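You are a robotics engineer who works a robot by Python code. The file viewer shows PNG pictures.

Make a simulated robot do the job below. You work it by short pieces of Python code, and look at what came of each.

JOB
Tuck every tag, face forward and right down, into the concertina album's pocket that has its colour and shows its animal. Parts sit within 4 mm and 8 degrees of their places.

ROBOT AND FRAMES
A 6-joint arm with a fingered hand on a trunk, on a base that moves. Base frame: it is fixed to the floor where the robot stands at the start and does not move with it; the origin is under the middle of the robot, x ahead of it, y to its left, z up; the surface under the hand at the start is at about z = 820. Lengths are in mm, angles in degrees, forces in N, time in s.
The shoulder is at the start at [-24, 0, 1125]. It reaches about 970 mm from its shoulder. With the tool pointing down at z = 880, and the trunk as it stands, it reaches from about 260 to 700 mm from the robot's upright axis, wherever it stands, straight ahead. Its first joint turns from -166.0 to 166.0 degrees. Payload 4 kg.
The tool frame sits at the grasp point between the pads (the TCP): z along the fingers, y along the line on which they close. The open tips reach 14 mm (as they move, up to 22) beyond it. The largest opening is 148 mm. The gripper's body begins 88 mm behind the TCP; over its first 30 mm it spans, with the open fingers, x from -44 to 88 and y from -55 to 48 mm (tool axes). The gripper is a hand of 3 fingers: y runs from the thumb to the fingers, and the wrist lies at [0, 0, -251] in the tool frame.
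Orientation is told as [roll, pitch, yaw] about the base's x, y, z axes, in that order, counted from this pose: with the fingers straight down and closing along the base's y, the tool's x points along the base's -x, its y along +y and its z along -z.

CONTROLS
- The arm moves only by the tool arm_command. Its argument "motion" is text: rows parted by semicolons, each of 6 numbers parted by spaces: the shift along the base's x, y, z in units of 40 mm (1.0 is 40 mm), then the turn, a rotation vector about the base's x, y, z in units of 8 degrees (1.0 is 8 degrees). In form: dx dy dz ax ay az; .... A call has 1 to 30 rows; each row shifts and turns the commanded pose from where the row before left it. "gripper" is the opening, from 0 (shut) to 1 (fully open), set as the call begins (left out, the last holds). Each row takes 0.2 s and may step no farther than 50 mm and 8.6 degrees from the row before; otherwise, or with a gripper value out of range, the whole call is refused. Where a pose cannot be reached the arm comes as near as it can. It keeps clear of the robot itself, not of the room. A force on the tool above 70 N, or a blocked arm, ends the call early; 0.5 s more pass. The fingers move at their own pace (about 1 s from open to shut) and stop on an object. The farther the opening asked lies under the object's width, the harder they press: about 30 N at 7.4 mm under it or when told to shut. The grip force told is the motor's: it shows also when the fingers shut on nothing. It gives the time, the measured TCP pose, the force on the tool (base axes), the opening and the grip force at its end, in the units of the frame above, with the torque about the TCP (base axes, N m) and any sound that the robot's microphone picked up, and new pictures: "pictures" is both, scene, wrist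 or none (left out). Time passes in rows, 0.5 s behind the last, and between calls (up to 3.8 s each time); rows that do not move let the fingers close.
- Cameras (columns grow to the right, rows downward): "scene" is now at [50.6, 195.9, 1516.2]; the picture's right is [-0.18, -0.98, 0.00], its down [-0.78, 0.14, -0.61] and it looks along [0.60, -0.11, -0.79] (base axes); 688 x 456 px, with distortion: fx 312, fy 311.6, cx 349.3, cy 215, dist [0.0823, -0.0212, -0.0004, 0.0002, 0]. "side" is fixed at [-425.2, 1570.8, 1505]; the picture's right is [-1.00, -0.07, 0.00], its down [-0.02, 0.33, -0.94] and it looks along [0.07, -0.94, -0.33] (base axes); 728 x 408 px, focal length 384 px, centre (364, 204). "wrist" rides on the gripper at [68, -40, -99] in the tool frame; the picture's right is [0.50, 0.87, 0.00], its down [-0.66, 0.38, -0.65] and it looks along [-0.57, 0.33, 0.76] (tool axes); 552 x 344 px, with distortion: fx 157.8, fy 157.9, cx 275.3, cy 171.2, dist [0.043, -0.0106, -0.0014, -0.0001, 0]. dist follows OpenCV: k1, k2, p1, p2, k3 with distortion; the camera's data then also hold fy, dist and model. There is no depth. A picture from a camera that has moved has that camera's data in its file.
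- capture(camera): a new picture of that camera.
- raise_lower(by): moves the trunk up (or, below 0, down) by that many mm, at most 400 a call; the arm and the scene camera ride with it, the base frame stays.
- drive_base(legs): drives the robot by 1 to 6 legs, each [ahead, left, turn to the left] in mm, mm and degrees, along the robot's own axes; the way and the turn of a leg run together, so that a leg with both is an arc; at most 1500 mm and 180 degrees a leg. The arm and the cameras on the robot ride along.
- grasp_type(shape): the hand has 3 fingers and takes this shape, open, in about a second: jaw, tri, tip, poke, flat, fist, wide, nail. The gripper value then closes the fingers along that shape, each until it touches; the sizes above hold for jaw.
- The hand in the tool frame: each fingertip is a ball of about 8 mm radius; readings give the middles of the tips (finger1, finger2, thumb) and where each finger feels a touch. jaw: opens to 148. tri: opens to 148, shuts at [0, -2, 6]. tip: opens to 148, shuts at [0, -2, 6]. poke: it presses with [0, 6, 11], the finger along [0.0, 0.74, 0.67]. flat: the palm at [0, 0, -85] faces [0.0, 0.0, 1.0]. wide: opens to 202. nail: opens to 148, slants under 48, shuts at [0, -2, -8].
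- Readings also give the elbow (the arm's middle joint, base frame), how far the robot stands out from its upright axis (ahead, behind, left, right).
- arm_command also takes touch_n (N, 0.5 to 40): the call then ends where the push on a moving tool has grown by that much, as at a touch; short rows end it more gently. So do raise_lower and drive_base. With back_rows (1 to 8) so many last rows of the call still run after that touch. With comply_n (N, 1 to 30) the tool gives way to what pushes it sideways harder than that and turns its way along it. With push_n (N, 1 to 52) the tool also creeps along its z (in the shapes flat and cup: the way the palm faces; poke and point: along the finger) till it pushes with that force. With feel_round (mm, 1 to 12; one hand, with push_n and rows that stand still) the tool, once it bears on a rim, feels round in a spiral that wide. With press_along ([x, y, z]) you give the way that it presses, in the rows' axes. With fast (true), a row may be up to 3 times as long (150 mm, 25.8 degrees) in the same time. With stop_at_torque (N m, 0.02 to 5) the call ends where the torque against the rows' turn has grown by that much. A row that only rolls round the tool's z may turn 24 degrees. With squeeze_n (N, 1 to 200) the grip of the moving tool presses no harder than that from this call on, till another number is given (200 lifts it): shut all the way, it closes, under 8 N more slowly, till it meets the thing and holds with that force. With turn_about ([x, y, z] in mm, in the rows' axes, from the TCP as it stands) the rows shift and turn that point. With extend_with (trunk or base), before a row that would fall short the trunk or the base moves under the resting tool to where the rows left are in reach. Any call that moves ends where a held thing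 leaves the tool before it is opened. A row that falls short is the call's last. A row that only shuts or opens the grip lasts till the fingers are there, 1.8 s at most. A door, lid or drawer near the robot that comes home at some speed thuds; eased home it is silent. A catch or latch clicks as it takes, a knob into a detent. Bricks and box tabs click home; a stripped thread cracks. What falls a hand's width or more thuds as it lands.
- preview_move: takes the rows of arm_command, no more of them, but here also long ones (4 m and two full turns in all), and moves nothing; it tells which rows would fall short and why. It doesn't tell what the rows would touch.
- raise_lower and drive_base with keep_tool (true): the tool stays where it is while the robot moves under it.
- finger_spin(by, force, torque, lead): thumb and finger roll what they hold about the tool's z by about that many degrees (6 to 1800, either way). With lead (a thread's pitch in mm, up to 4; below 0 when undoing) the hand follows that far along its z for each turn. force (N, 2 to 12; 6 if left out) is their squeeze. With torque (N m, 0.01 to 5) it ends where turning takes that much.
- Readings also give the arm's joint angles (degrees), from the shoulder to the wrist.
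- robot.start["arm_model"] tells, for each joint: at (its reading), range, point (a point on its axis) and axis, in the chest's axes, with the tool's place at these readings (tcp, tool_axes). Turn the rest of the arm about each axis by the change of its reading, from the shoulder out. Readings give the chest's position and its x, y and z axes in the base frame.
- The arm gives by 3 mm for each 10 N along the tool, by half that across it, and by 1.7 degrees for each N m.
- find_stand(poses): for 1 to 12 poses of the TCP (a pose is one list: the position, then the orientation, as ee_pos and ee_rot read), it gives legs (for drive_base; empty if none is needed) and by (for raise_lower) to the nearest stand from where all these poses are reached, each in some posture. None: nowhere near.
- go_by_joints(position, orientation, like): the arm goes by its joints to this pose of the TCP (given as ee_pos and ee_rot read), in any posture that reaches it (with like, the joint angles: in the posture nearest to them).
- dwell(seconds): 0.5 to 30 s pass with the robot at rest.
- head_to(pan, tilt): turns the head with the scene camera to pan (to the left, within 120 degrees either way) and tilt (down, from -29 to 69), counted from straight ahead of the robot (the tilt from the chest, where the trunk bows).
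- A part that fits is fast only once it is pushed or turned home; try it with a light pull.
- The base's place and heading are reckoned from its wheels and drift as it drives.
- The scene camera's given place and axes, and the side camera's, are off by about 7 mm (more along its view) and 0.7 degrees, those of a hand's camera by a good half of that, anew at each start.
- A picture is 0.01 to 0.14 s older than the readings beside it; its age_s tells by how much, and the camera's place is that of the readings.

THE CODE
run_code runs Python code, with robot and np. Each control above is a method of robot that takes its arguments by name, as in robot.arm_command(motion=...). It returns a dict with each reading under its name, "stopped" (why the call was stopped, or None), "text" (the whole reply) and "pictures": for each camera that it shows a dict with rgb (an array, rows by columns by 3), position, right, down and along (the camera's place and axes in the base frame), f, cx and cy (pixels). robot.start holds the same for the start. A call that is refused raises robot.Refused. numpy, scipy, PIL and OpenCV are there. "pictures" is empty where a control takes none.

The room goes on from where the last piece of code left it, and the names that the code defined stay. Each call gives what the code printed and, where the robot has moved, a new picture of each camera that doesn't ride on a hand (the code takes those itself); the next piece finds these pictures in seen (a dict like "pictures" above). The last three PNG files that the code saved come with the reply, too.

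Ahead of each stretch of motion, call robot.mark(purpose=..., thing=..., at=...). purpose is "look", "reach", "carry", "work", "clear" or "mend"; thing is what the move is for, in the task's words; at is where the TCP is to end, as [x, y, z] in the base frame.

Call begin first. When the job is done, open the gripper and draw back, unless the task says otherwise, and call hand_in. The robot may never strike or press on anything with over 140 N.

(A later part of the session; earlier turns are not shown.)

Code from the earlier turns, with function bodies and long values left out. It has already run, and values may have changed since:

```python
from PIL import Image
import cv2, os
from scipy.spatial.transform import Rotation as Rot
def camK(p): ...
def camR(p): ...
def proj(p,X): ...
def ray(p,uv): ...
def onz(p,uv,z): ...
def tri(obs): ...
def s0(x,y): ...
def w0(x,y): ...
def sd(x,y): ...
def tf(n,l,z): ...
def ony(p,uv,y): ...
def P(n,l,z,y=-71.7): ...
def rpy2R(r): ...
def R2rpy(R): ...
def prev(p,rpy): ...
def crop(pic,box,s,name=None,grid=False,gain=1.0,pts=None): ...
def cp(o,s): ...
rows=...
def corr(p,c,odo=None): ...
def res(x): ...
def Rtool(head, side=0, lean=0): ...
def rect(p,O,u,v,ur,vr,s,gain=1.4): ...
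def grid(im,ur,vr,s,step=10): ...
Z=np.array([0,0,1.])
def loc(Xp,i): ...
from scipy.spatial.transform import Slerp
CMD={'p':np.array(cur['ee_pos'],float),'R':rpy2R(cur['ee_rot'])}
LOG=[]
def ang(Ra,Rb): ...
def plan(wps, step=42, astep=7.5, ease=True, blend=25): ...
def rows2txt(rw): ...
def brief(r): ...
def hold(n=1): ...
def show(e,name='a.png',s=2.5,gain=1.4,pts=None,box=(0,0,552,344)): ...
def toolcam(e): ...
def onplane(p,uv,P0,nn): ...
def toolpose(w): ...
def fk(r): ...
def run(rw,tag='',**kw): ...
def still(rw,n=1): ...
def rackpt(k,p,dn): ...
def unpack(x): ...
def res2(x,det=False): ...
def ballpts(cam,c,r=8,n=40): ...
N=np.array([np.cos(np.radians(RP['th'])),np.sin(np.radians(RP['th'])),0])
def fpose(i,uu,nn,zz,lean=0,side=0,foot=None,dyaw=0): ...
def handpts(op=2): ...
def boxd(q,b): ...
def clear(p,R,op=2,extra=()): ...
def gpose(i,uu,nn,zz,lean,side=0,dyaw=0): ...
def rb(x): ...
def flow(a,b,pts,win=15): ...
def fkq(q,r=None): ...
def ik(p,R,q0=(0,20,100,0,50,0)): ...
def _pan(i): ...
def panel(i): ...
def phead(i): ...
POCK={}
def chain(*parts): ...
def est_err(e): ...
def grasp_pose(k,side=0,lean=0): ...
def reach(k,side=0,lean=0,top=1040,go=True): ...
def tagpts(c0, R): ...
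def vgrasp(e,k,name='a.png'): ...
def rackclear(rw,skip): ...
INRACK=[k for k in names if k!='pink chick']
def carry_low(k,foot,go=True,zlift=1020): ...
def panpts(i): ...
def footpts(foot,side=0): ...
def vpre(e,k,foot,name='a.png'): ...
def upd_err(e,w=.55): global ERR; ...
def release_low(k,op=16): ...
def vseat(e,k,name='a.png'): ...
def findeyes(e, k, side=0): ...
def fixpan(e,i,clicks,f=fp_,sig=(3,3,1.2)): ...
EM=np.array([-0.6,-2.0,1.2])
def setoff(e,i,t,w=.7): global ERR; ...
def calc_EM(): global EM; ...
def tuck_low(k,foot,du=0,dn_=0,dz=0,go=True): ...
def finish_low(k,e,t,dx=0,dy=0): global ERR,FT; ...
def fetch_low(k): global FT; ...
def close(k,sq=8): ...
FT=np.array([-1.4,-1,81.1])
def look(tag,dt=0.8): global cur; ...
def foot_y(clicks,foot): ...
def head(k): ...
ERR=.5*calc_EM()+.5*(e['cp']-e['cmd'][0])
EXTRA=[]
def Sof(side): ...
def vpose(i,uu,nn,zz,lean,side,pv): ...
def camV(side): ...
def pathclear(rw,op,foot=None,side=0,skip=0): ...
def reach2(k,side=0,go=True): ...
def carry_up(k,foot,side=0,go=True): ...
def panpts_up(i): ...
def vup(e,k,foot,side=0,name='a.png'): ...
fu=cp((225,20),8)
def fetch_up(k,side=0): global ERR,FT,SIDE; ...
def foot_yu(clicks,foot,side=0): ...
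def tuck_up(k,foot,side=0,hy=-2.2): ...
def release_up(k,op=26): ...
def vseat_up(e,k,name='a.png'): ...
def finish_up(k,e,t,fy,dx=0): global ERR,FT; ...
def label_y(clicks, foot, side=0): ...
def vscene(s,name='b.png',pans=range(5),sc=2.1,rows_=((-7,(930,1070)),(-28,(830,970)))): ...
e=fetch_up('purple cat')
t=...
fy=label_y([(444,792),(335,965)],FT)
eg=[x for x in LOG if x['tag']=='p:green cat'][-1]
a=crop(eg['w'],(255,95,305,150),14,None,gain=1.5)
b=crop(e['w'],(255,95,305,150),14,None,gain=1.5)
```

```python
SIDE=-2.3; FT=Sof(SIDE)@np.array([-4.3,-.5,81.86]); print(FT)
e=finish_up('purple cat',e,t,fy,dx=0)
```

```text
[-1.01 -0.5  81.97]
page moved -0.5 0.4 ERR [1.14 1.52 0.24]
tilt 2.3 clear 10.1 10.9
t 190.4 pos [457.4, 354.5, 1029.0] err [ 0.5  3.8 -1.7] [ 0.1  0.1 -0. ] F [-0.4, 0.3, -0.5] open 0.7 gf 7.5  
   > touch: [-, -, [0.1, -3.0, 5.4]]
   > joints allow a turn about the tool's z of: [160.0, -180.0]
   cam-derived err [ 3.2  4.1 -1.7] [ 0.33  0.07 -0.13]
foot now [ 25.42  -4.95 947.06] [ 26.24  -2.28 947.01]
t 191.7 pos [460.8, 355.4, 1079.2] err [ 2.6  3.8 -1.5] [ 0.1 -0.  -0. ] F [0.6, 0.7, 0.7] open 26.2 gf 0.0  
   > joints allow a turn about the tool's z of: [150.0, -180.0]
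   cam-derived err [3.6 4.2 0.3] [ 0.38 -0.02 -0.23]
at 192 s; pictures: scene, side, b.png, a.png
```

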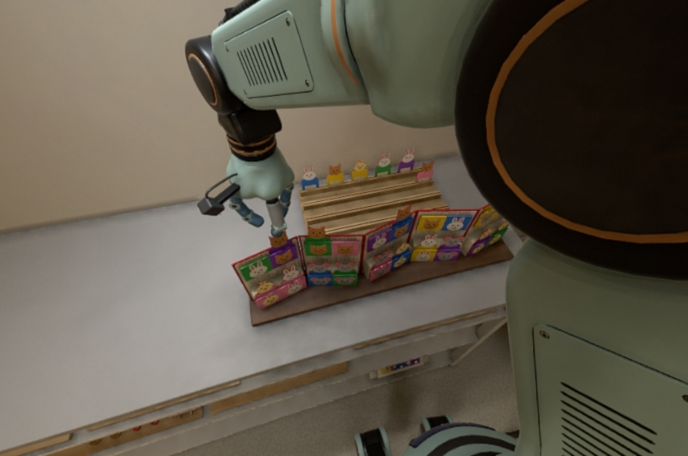

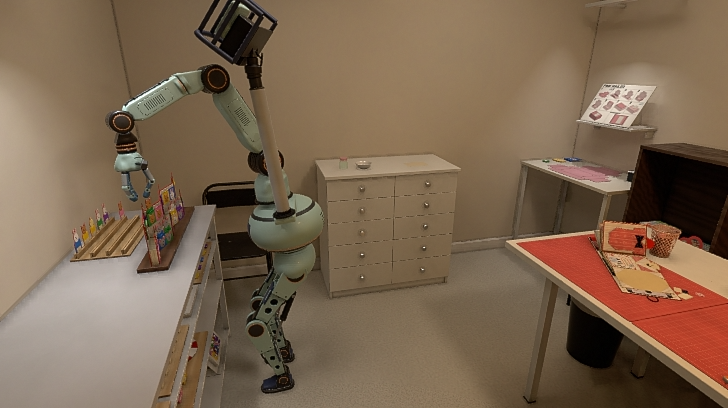

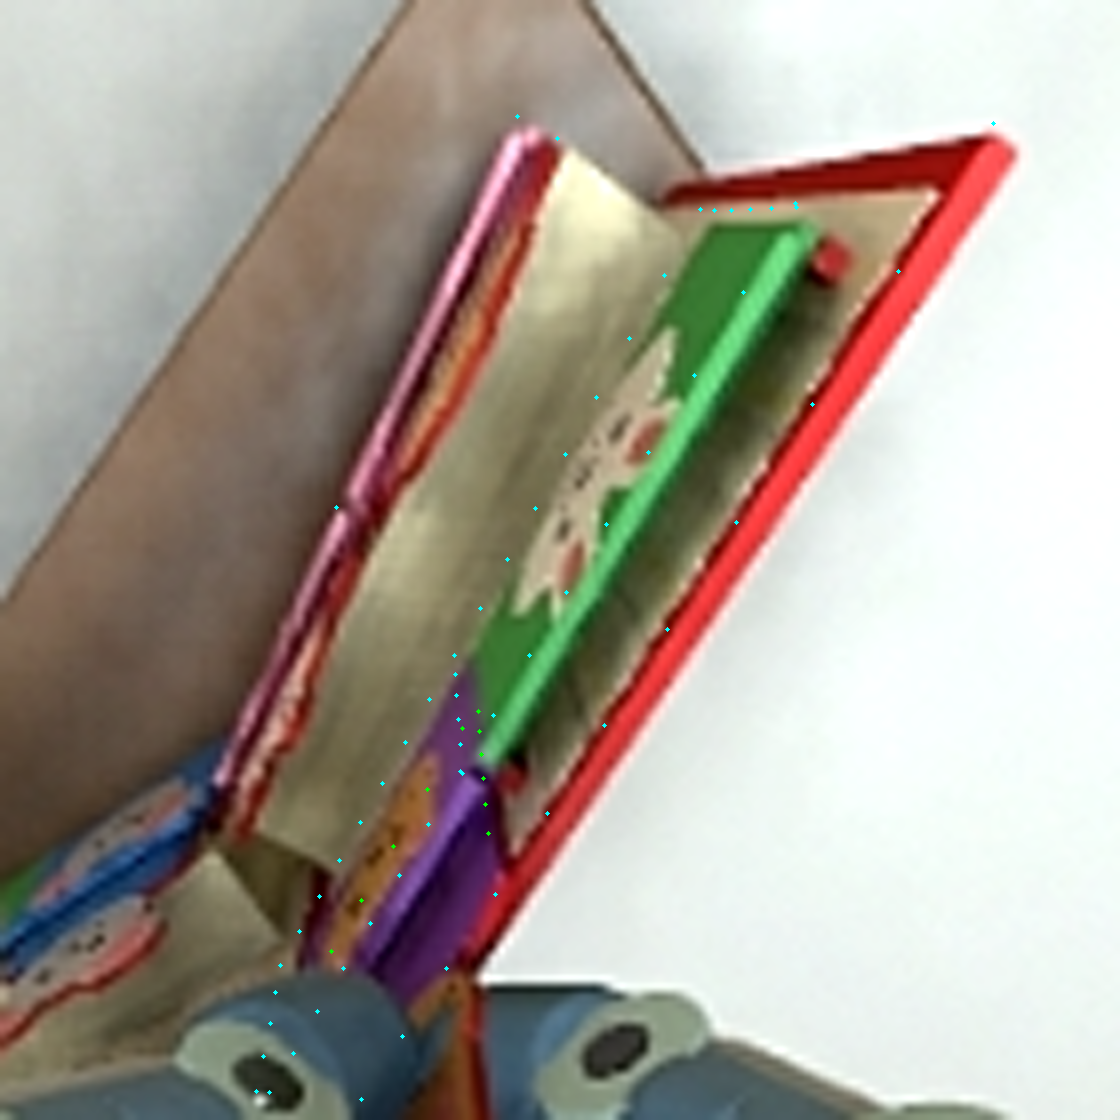

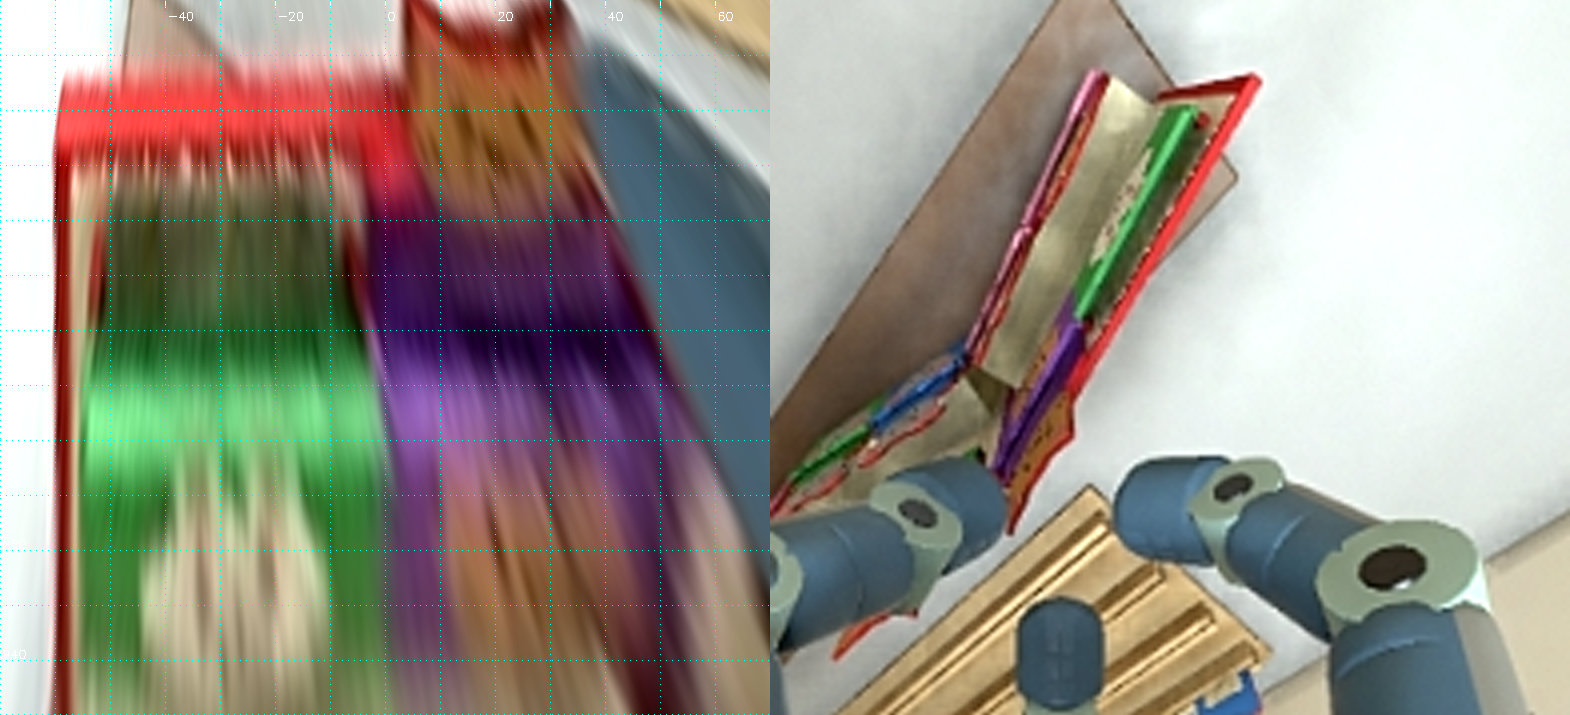

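```python
vscene(e['s'],pans=range(3),sc=3.5); print(EM,ERR)
for x in LOG[-14:]: print(x['tag'],(x['p']-x['cmd'][0]).round(1),(x['cp']-x['cmd'][0]).round(1))
```

```text
[ 1.61  2.57 -0.63] [ 1.61  2.57 -0.63]
c:blue cat [ 0.6  1.7 -1.5] [1.4 2.  0.9]
p:blue cat [-1.3  2.  -1.5] [-1.   3.4 -0.1]
i:blue cat [0.1 1.6 0.3] [0.5 2.3 0.2]
r:blue cat [ 2.4  0.7 -0.2] [2.3 1.  0.2]
g:green cat [ 2.9  1.9 -0.7] [ 2.9  1.8 -0.1]
c:green cat [ 3.   1.8 -0.2] [2.9 1.7 0.3]
p:green cat [ 1.6  2.8 -1.8] [ 0.6  5.1 -1.7]
i:green cat [ 2.2  2.5 -1.1] [ 1.7  3.  -1.3]
r:green cat [1.5 2.4 0.1] [2.2 3.  1.5]
g:purple cat [ 3.   3.1 -1.1] [2.9 3.2 0.2]
c:purple cat [ 2.6  2.9 -0.8] [2.5 3.1 0.4]
p:purple cat [ 0.9  1.5 -2.3] [ 0.6  1.6 -0.9]
i:purple cat [ 0.5  3.8 -1.7] [ 3.2  4.1 -1.7]
r:purple cat [ 2.6  3.8 -1.5] [3.6 4.2 0.3]
at 192 s; pictures: b.png
```

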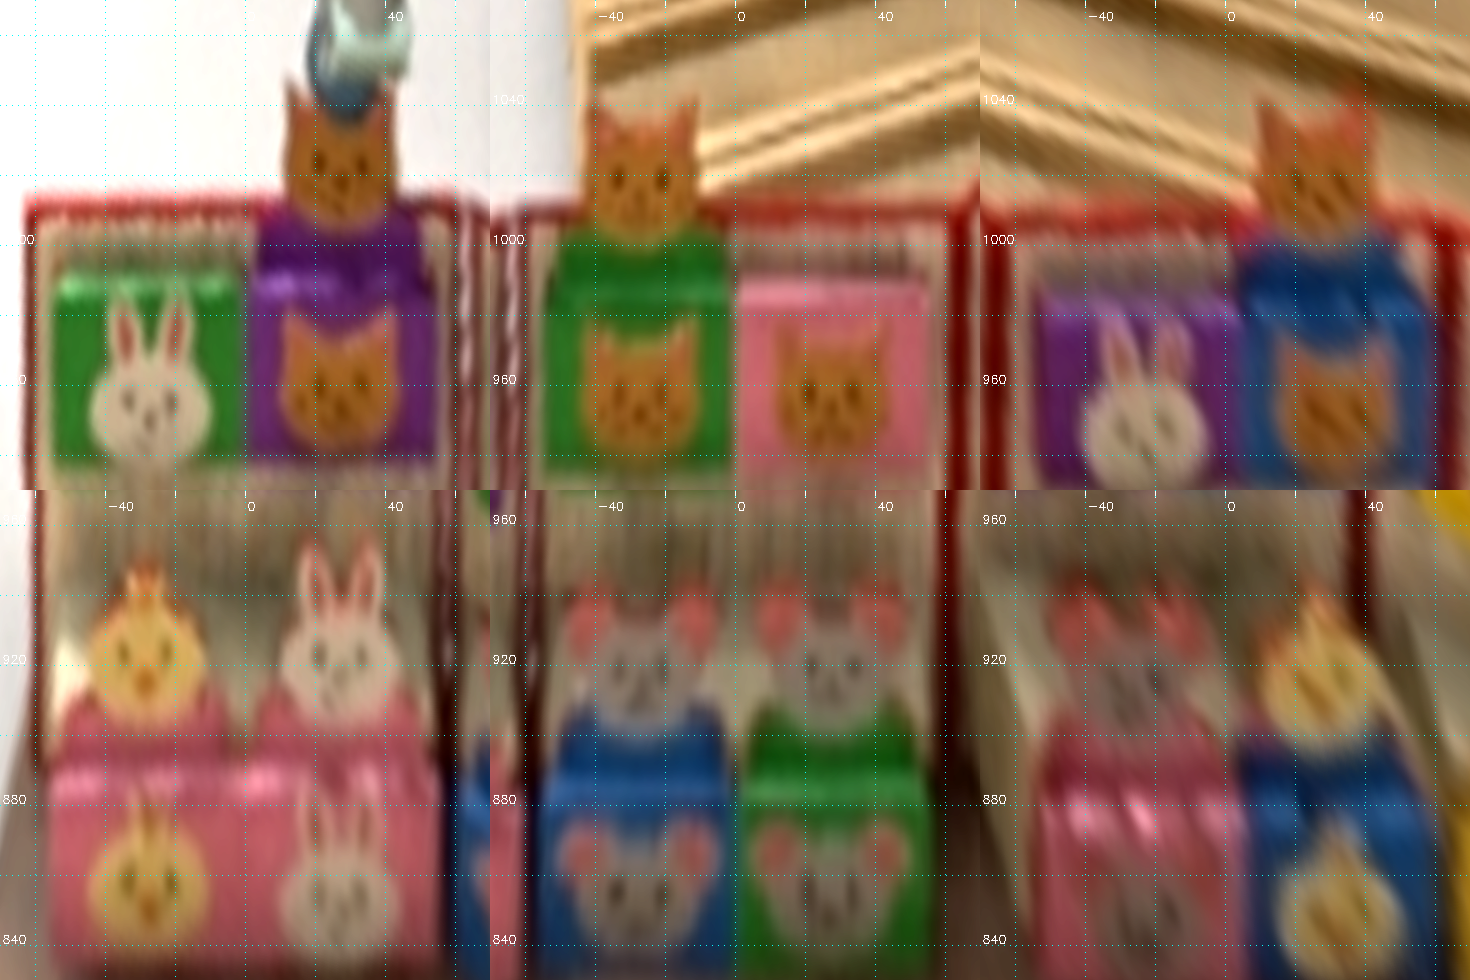

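```python
ep=[x for x in LOG if x['tag']=='p:purple cat'][-1]
a=crop(ep['s'],(225,225,375,335),5,None,gain=1.4); b=crop(e['s'],(225,225,375,335),5,None,gain=1.4)
Image.fromarray(np.hstack([a,b])).save('b.png')
g0=cv2.cvtColor(ep['s']['rgb'],cv2.COLOR_RGB2GRAY); g1=cv2.cvtColor(e['s']['rgb'],cv2.COLOR_RGB2GRAY)
pts=np.array([[250,270],[262,297],[290,275],[254,320],[345,250],[345,280],[378,372],[552,290]],np.float32)
p1,st,_=cv2.calcOpticalFlowPyrLK(g0,g1,pts,None,winSize=(17,17),maxLevel=1); print((p1-pts).round(2))
rw=reach2('pink cat',0,go=False)
```

```text
[[ 0.05 -0.07]
 [ 0.02 -0.  ]
 [ 0.09 -0.07]
 [ 0.05  0.09]
 [ 0.04 -0.09]
 [-0.07 -0.05]
 [ 0.02 -0.04]
 [95.   65.75]]
pink cat top 1045 rows 19 clear 27.5 23.5
every row is in reach
at 192 s; pictures: scene, side, b.png
```

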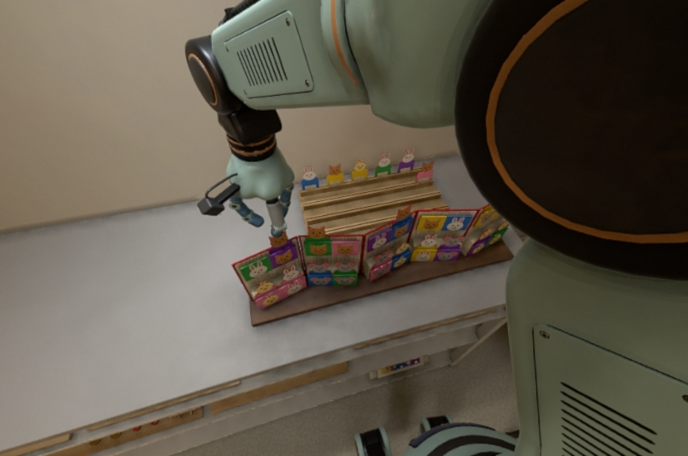

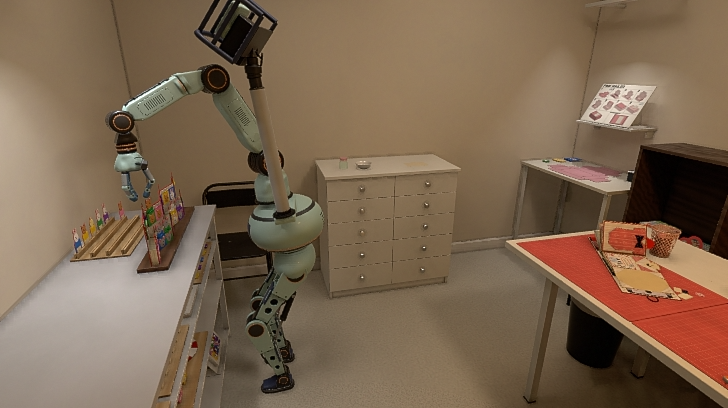

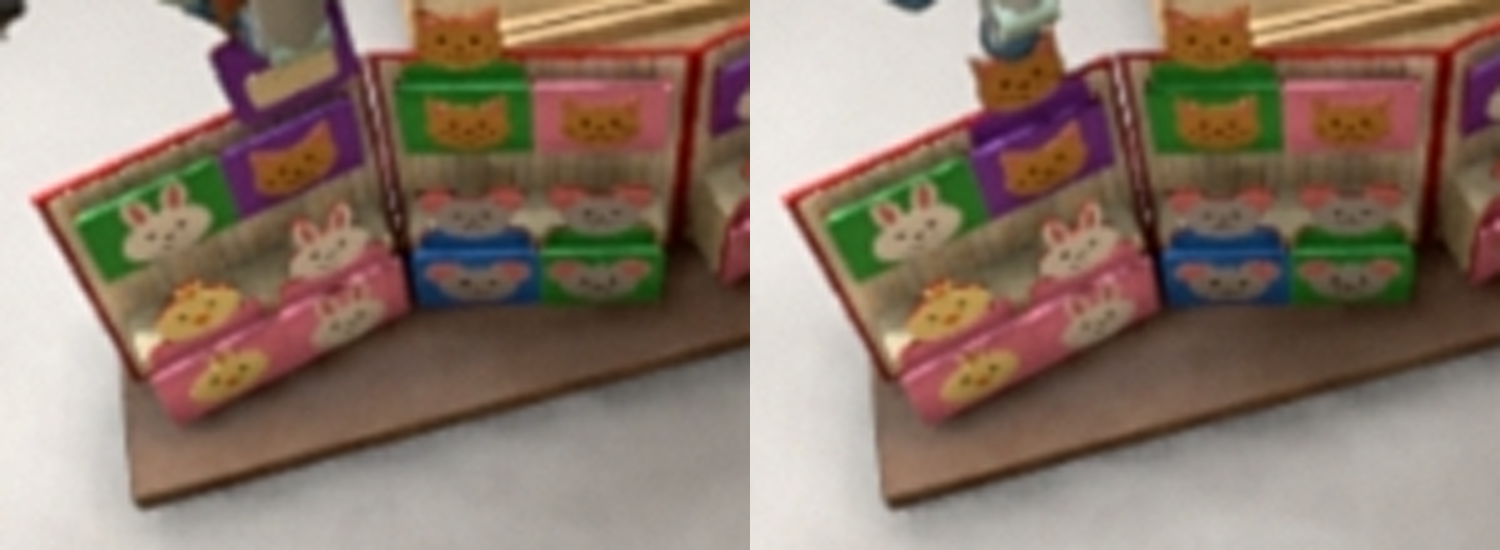

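```python
e=fetch_up('pink cat')
```

```text
pink cat top 1045 rows 19 clear 27.5 23.5
t 196.0 pos [804.3, 21.4, 907.8] err [ 2.2  2.2 -1.4] [ 0.2  0.5 -0.1] F [-0.7, -0.2, 0.5] open 32.0 gf 0.1  
   > joints allow a turn about the tool's z of: [190.0, -150.0]
   cam-derived err [ 2.3  2.7 -1. ] [ 0.28  0.36 -0.01]
pink cat offset l,n 0.6 -0.5 score 0.5 head in tool [ 0.79 -3.33  7.65]
t 197.5 pos [804.4, 21.5, 907.7] err [ 2.3  2.3 -1.5] [ 0.2  0.5 -0.1] F [1.1, -0.3, 0.1] open 2.1 gf 6.3  
   > mean force: [0.04, -0.15, 0.29]
   > touch: [[5.9, -0.3, 5.5], [-5.8, -1.7, 6.9], [0.5, -4.1, 6.0]]
   > joints allow a turn about the tool's z of: [190.0, -150.0]
   cam-derived err [ 2.4  2.8 -1.1] [ 0.28  0.31 -0.01]
[[9.0, 4.9, 6.3], [-7.7, 3.7, 6.7], [-0.4, -10.6, 6.0]]
pink cat zt 1088 rows 18 clear 5.8 5.8 rack 51.9
Traceback (most recent call last):
  File "code98", line 1, in <module>
    e=fetch_up('pink cat')
  File "code82", line 85, in fetch_up
    e=carry_up(k,FT,side); vup(e,k,FT,side); return e
  File "code82", line 59, in carry_up
    assert cl>=11 and rc>10
           ^^^^^^^^^^^^^^^^
AssertionError
at 197 s; pictures: scene, side, c.png
```

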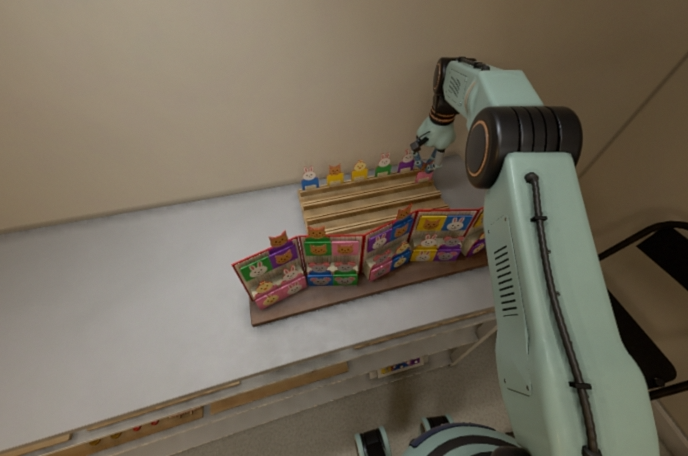

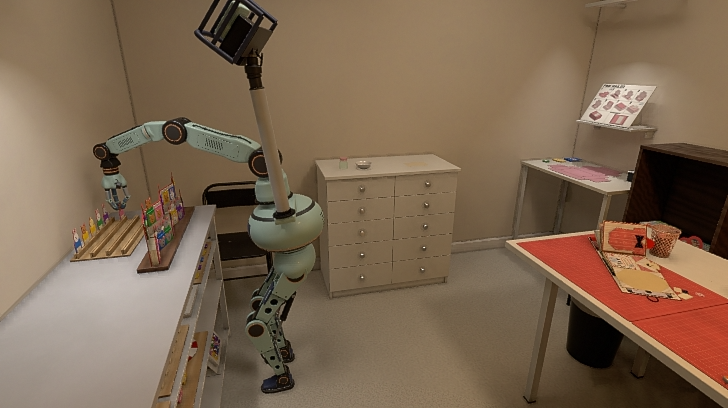

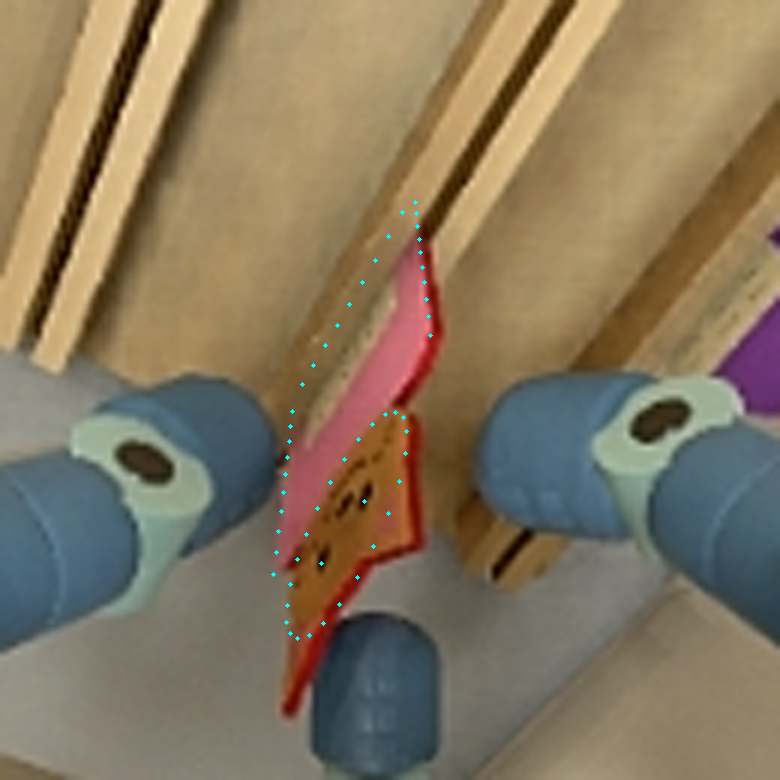

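```python
rw=carry_up('pink cat',FT,0,go=False)
for p,R in rw: print(p.round(0), round(pathclear([(p,R),(p,R)],2,FT,0),1))
print(EXTRA)
```

```text
pink cat zt 1088 rows 18 clear 5.8 5.8 rack 51.9
every row is in reach
[802.  19. 922.] 153.8
[802.  19. 934.] 154.0
[802.  19. 953.] 154.4
[787.  29. 985.] 151.9
[ 765.   44. 1013.] 142.4
[ 743.   58. 1041.] 135.2
[ 721.   72. 1070.] 131.6
[ 699.   86. 1098.] 124.3
[ 677.  101. 1126.] 120.8
[ 654.  115. 1153.] 108.0
[ 628.  133. 1169.] 91.9
[ 597.  153. 1171.] 75.6
[ 564.  174. 1171.] 63.0
[ 532.  195. 1170.] 57.7
[ 501.  215. 1168.] 48.2
[ 480.  226. 1151.] 24.4
[ 471.  226. 1116.] 6.8
[ 467.  225. 1097.] 9.4
[(4, ((-53.8, -7.5, 990), (-1.8000000000000007, -3.5, 1045))), (2, ((1.8000000000000007, -7.5, 990), (53.8, -3.5, 1045))), (1, ((-53.8, -7.5, 990), (-1.8000000000000007, -3.5, 1045))), (0, ((1.8000000000000007, -7.5, 990), (53.8, -3.5, 1045)))]
at 197 s; pictures: scene, side
```

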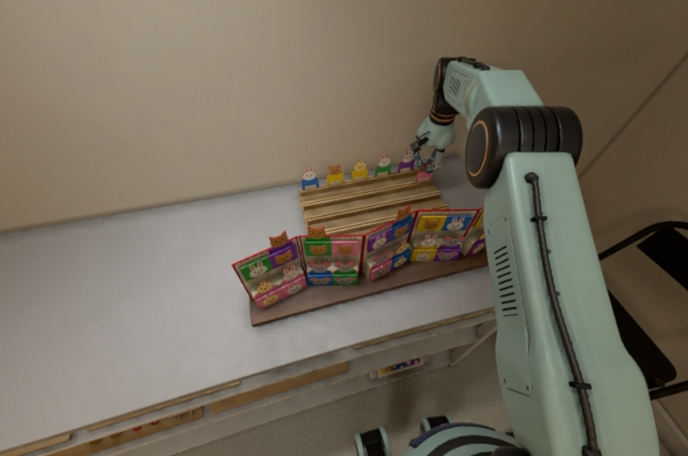

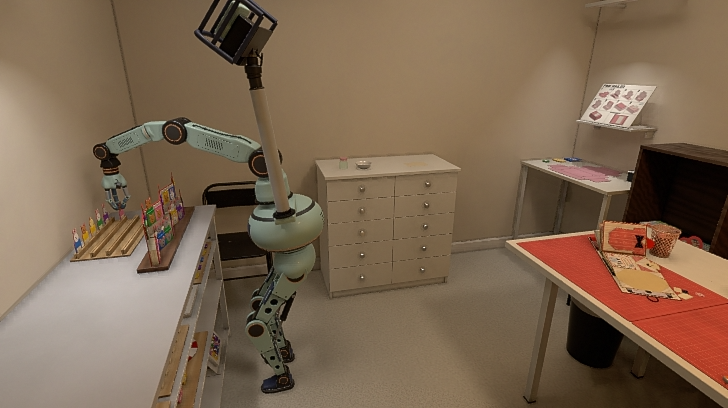

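```python
def tagboxes(k):
    i,uu,up=POCK[k]
    return [(i,((uu-26,-7.5,990),(uu+26,-3.5,1003))),(i,((uu-(22 if 'mouse' in k else 18),-7.5,1003),(uu+(22 if 'mouse' in k else 18),-3.5,1055 if 'rabbit' in k else 1045)))]
EXTRA[:]=sum([tagboxes(k) for k in ('yellow mouse','blue cat','green cat','purple cat')],[])
def release_up(k,op=26):
    i,uu,up=POCK[k]; O,u,n=panel(i); p0,R=CMD['p'].copy(),CMD['R'].copy()
    rw=[(p0+1*Z+.7*n,R),(p0+12*Z+1.5*n,R),(p0+32*Z+1.5*n,R),(p0+50*Z+1.5*n,R)]
    robot.mark(purpose='clear',thing=k+' tag',at=list(rw[-1][0]))
    e=run(rw,'r:'+k,gripper=op/148)
    EXTRA.extend(tagboxes(k))
    return e
def carry_up(k,foot,side=0,go=True):
    i,uu,up=POCK[k]; p0,R0_=CMD['p'].copy(),CMD['R'].copy(); back=k in rows[3]; O,u,n=panel(i)
    pre=vpose(i,uu,-15,1015,5,side,foot); pre=(pre[0]-ERR,pre[1])
    for zt,bk in ((1032,0),(1032,1),(1045,0),(1045,1),(1060,0),(1060,1),(1075,0),(1075,1),(1088,0)):
        over=vpose(i,uu,-6,zt,3,side,foot); over=(over[0]-ERR,over[1])
        if back: a=p0+Z*62-22*N
        else: a=np.r_[p0[:2],965]
        m=a*.5+over[0]*.5
        if bk: m=m*.45+.55*(over[0]+110*n)
        m[2]=over[0][2]+2
        Rm=Slerp([0,1],Rot.from_matrix([R0_,over[1]]))([.55+.15*bk]).as_matrix()[0]
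        rw=chain(([(p0+Z*8,R0_),(p0+Z*25,R0_)],dict(step=16,ease=False,blend=0)),([(a,R0_),(m,Rm),over,pre],dict(blend=40,step=40)))
        cl=pathclear(rw[:-2],2,foot,side); cl2=pathclear(rw,2,foot,side)
        if cl>=13 and cl2>=10.5: break
    rc=rackclear(rw,k)
    print(k,'zt',zt,bk,'rows',len(rw),'clear',cl,cl2,'rack',rc)
    pv=robot.preview_move(motion=rows2txt(rw))['text'].split('\n')[0]
    if not go or 'every row' not in pv: print(pv); return rw
    assert cl>=12 and cl2>=10 and rc>10
    robot.mark(purpose='carry',thing=k+' tag',at=list(vpose(i,uu,-5,949,0,side,foot)[0]))
    INRACK.remove(k)
    return run(still(rw),'p:'+k)
e=carry_up('pink cat',FT,0); vup(e,'pink cat',FT,0); print(FT)
```

```text
pink cat zt 1032 0 rows 16 clear 30.7 14.4 rack 51.9
t 201.4 pos [470.6, 226.4, 1095.2] err [ 3.2  1.4 -1.8] [ 0.2  0.2 -0.3] F [0.4, 0.4, -0.5] open 0.9 gf 8.1  
   > touch: [[4.2, 0.6, 6.1], [-3.6, 0.1, 5.2], [0.6, -5.2, 6.0]]
   > joints allow a turn about the tool's z of: [130.0, -200.0]
   cam-derived err [ 3.7  2.9 -0.9] [ 0.21  0.19 -0.32]
[ 0.49 -0.5  81.65]
at 201 s; pictures: scene, side, a.png
```

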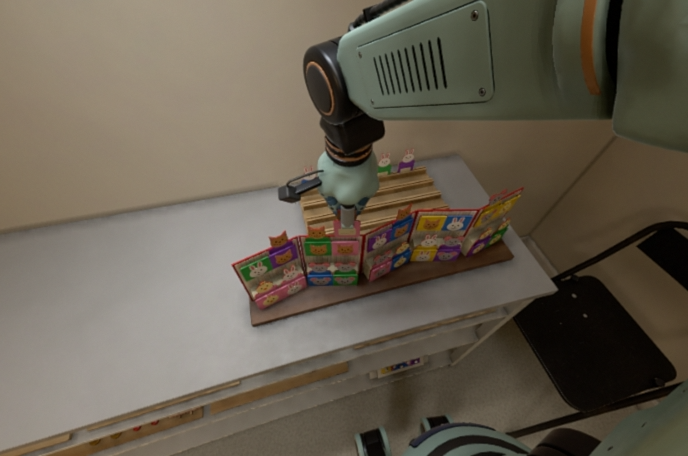

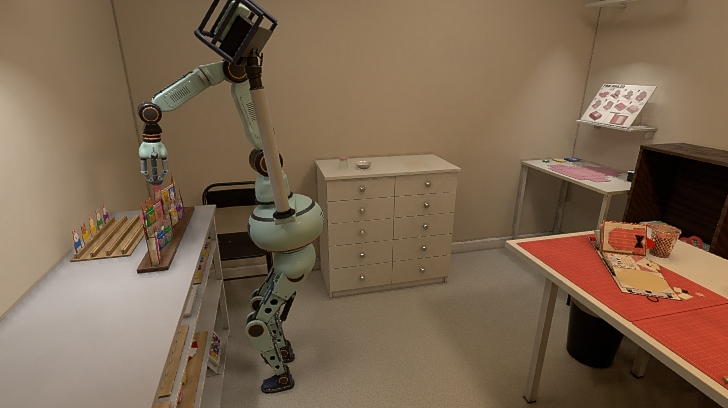

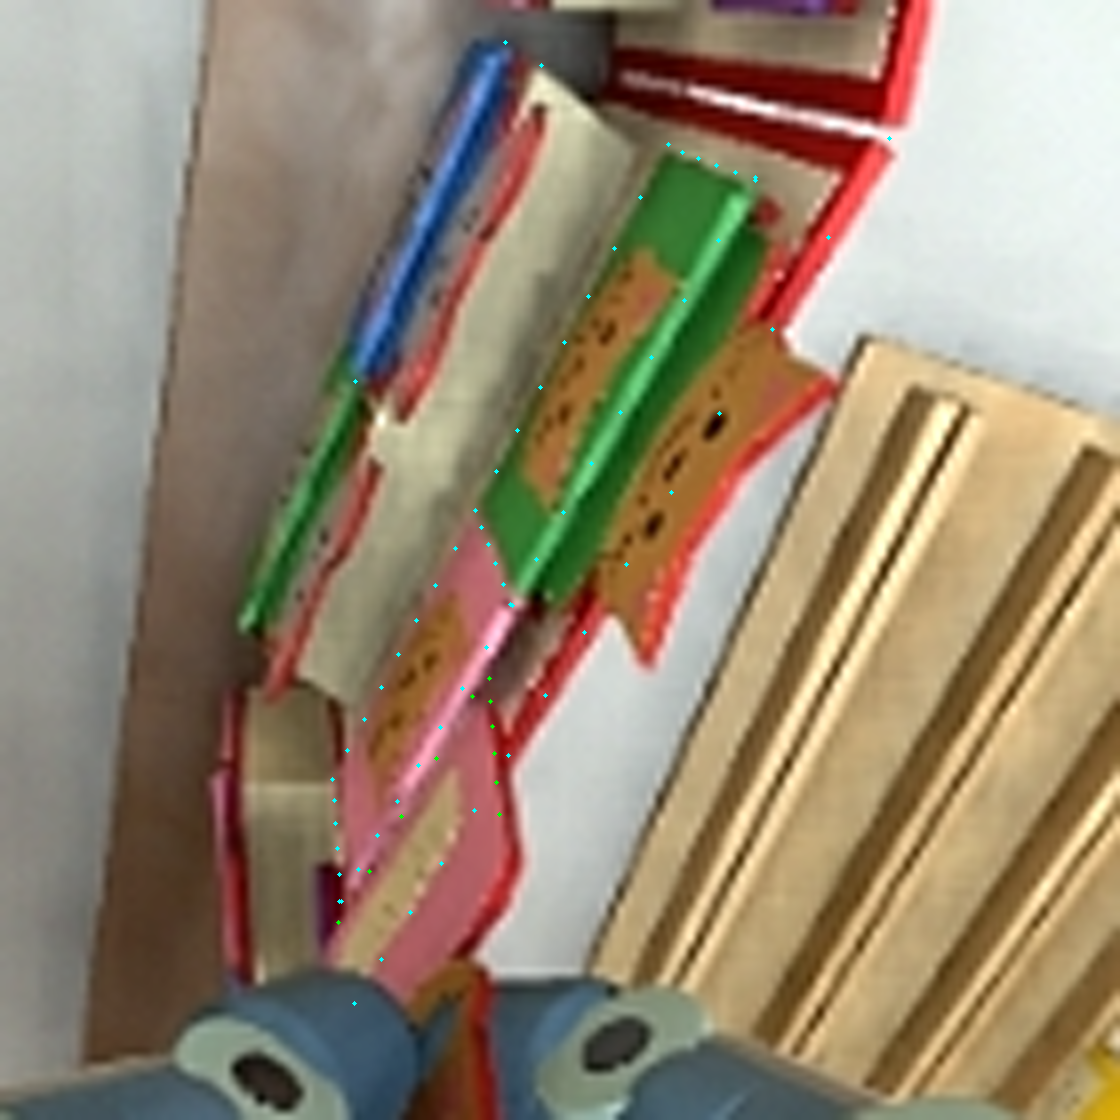

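```python
t=fixpan(e,1,dict(ubl=(665,153),ull=(750,184),ubm=(476,509),ulm=(516,598),ptl=(889,144),tfl=(537,70),llm=(358,380)),f=fu)
fy=label_y([(457,768),(341,948)],FT); print(fy)
assert np.abs(t).max()<3 and abs(fy)<2
e=finish_up('pink cat',e,t,fy,dx=-.7)
```

```text
panel shift u,n,z [ 0.32  0.73 -2.09] res {'ubl': [0.2, -0.3], 'ull': [0.3, -0.3], 'ubm': [-0.0, 0.2], 'ulm': [-0.6, 0.7], 'ptl': [-0.4, -0.0], 'tfl': [0.6, -0.1], 'llm': [-0.1, 0.3]}
label edge [[13.7, -0.2, 72.6], [-18.7, -1.0, 72.6]]
0.41504731625787983
page moved 0.7 0.3 ERR [2.54 2.69 0.24]
tilt 2.0 clear 10.0 9.6
t 204.8 pos [486.2, 229.9, 1029.4] err [ 1.1  3.6 -1. ] [ 0.2  0.2 -0.2] F [-0.2, -0.8, -0.5] open 0.0 gf 8.1  
   > touch: [-, -, [-0.2, -4.3, 5.6]]
   > joints allow a turn about the tool's z of: [140.0, -200.0]
   cam-derived err [ 1.5  2.8 -0.7] [ 0.16  0.17 -0.13]
foot now [ 26.52  -7.28 947.8 ] [ 27.4   -6.87 948.09]
t 206.1 pos [487.6, 229.2, 1079.5] err [ 1.   2.7 -0.9] [ 0.2  0.2 -0.2] F [0.0, -0.3, 0.5] open 25.4 gf 0.0  
   > joints allow a turn about the tool's z of: [140.0, -200.0]
   cam-derived err [ 1.6  2.2 -1.2] [ 0.38  0.2  -0.21]
at 206 s; pictures: scene, side, b.png, a.png
```

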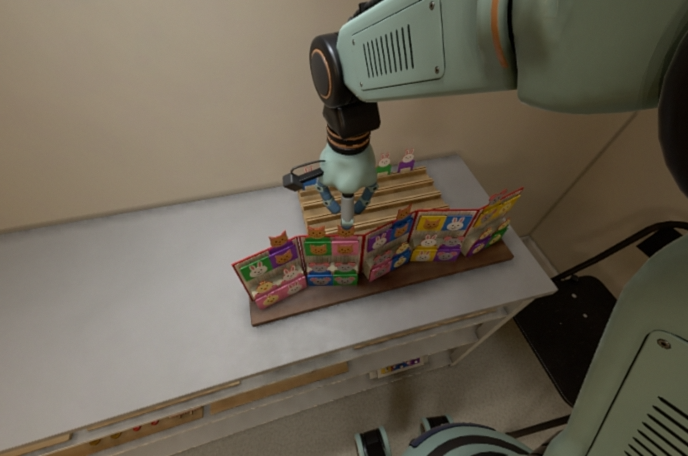

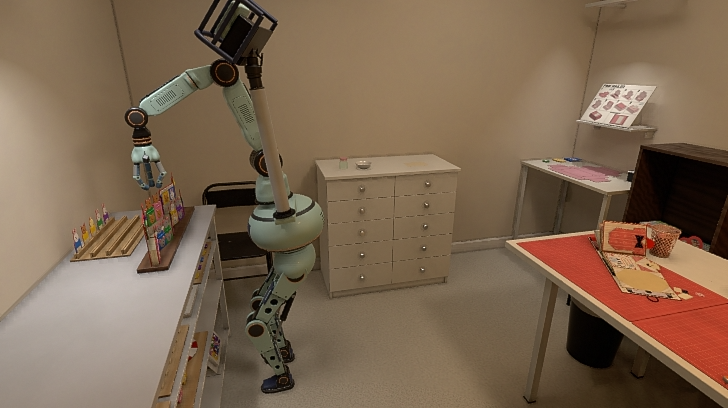

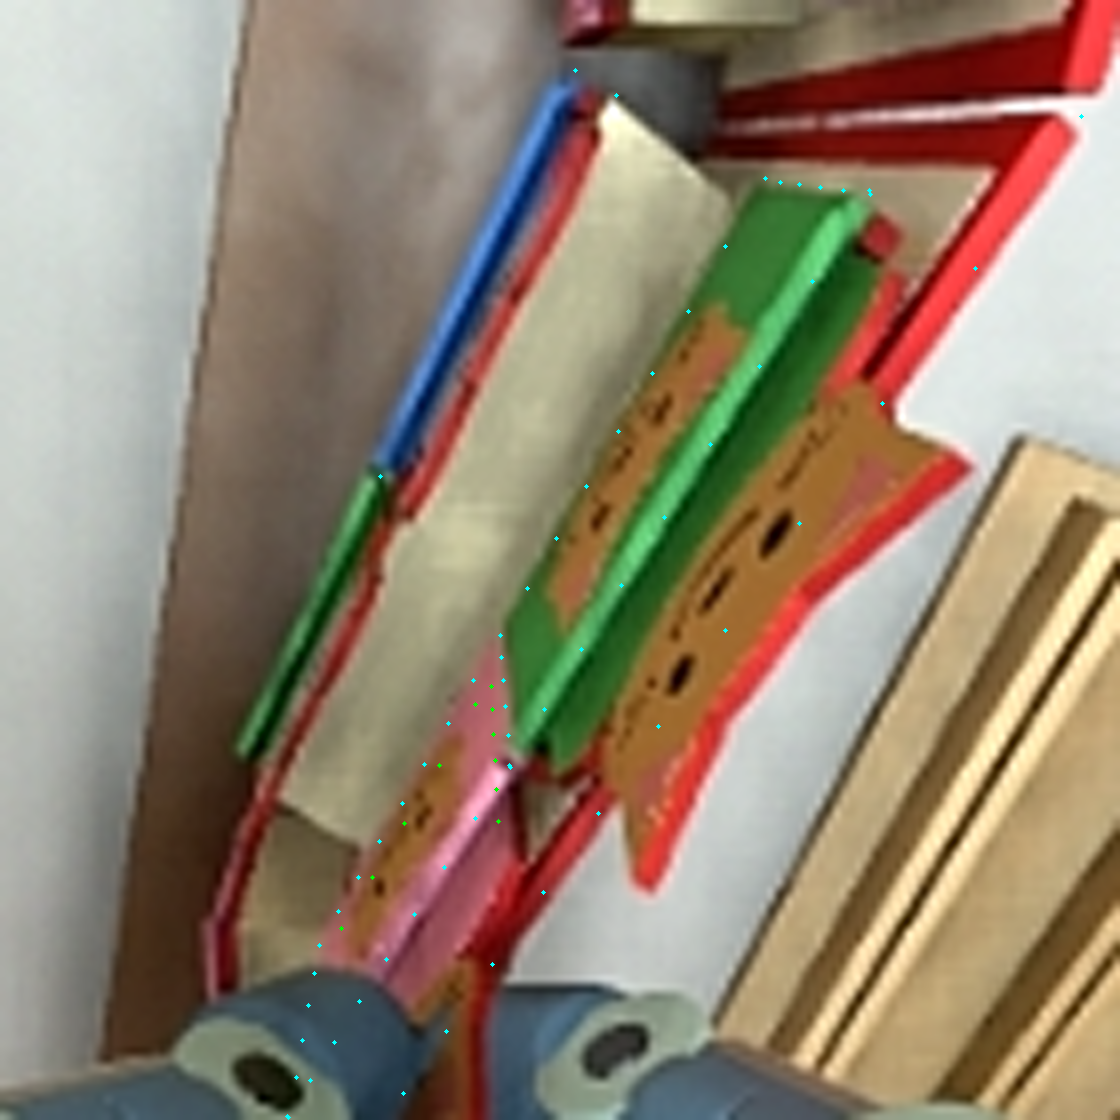

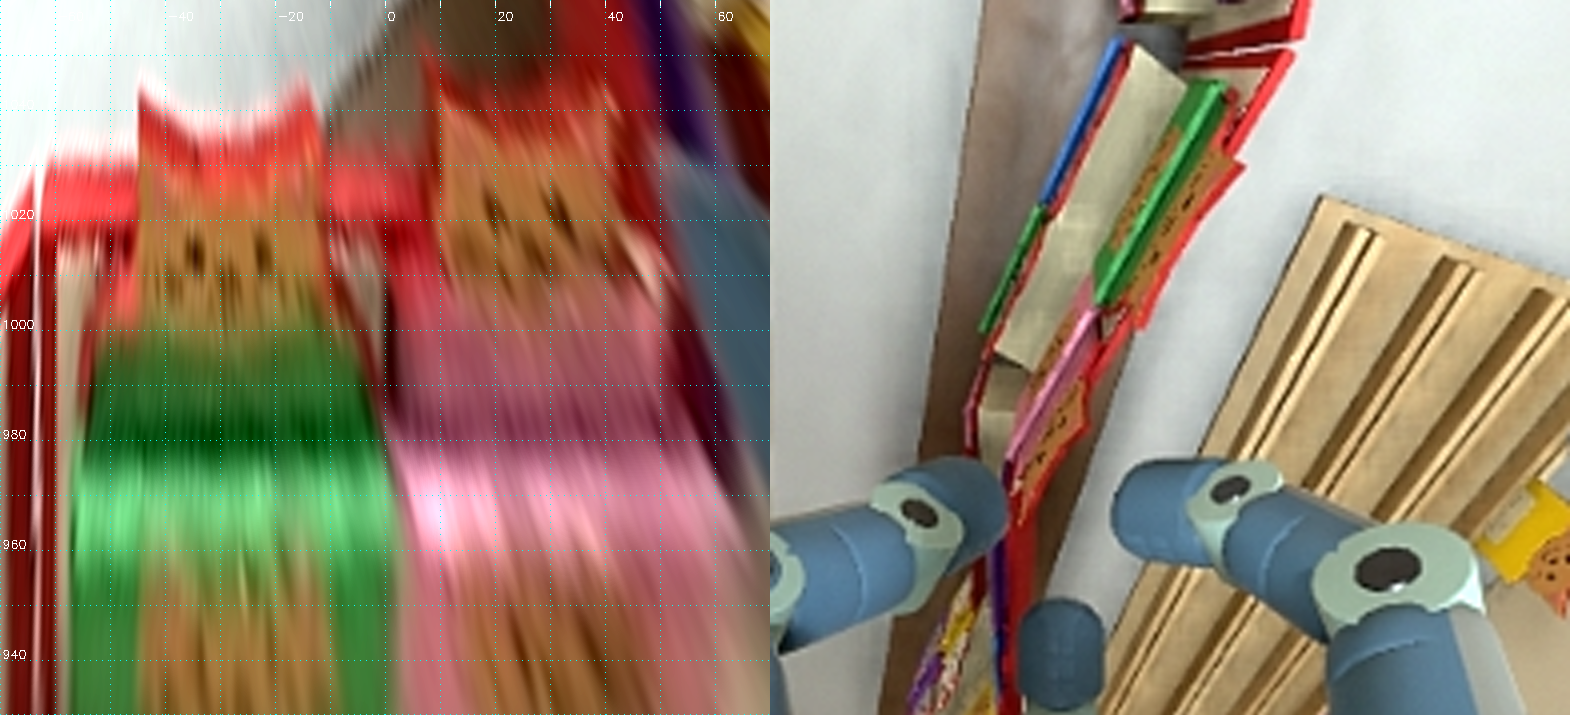

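```python
vscene(e['s'],pans=range(3),sc=3.5)
print(EM)
sv=dict(CMD); svI=list(INRACK); svE=list(EXTRA)
for k,side in (('green rabbit',0),('purple rabbit',12),('yellow cat',0),('blue rabbit',-8),('yellow chick',0)):
    print('----',k,head(k))
    CMD.update(sv)
    r1=reach2(k,side,go=False)
    CMD['p'],CMD['R']=r1[-1]
    _pm=robot.preview_move
    try:
        class RR:
            def __getattr__(s,a): return getattr(_rob,a)
            def preview_move(s,motion): return {'text':'skip'}
        _rob=robot; robot=RR()
        r2=carry_up(k,np.array([0,-.5,82.]),side,go=False)
    finally: robot=_rob
    CMD.update(sv)
    allr=r1+r2
    # preview: straight to the hover, then the rows
    sel=r1[-7:]+r2[:12]
    print(robot.preview_move(motion=rows2txt([r1[len(r1)//2]]+sel))['text'][:400])
    i,uu,up=POCK[k]
    print('hand clear seated',clear(*vpose(i,uu,-5.6,949,0,side,np.array([0,-.5,82.])),26,EXTRA))
    EXTRA.extend(tagboxes(k))
EXTRA[:]=svE; CMD.update(sv)
```

```text
[ 2.06  2.84 -0.94]
---- green rabbit [816.24 140.17 900.57]
green rabbit top 1045 rows 14 clear 39.9 24.1
every row is in reach
green rabbit zt 1075 0 rows 19 clear 22.6 11.9 rack 20.3
skip
every row is in reach
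fingertips at the last pose, as now bent (base frame): [[583.0, 305.0, 1153.0], [600.0, 273.0, 1153.0], [563.0, 275.0, 1152.0]]
hand clear seated 7.9
---- purple rabbit [839.34  71.65 900.57]
purple rabbit top 1045 rows 15 clear 38.1 23.6
every row is in reach
purple rabbit zt 1060 1 rows 16 clear 17.3 10.9 rack 29.9
skip
every row is in reach
fingertips at the last pose, as now bent (base frame): [[592.0, 188.0, 1134.0], [610.0, 157.0, 1142.0], [574.0, 157.0, 1137.0]]
hand clear seated 7.7
---- yellow cat [770.05 277.19 900.57]
yellow cat top 1045 rows 13 clear 40.5 24.2
every row is in reach
yellow cat zt 1032 0 rows 14 clear 31.5 14.9 rack 20.3
skip
every row is in reach
fingertips at the last pose, as now bent (base frame): [[590.0, 96.0, 1109.0], [595.0, 61.0, 1109.0], [562.0, 75.0, 1108.0]]
hand clear seated 11.5
---- blue rabbit [746.95 345.7  900.57]
blue rabbit top 1045 rows 13 clear 37.4 23.9
every row is in reach
blue rabbit zt 1075 0 rows 18 clear 21.8 12.1 rack 23.8
skip
every row is in reach
fingertips at the last pose, as now bent (base frame): [[633.0, 146.0, 1155.0], [640.0, 111.0, 1150.0], [605.0, 123.0, 1152.0]]
hand clear seated 6.6
---- yellow chick [793.14 208.68 900.57]
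yellow chick top 1045 rows 13 clear 42.4 24.2
every row is in reach
yellow chick zt 1088 0 rows 18 clear 24.8 9.9 rack 20.3
skip
every row is in reach
fingertips at the last pose, as now bent (base frame): [[676.0, 18.0, 1166.0], [694.0, -13.0, 1166.0], [657.0, -12.0, 1165.0]]
hand clear seated 5.9
at 206 s; pictures: scene, side, b.png
```

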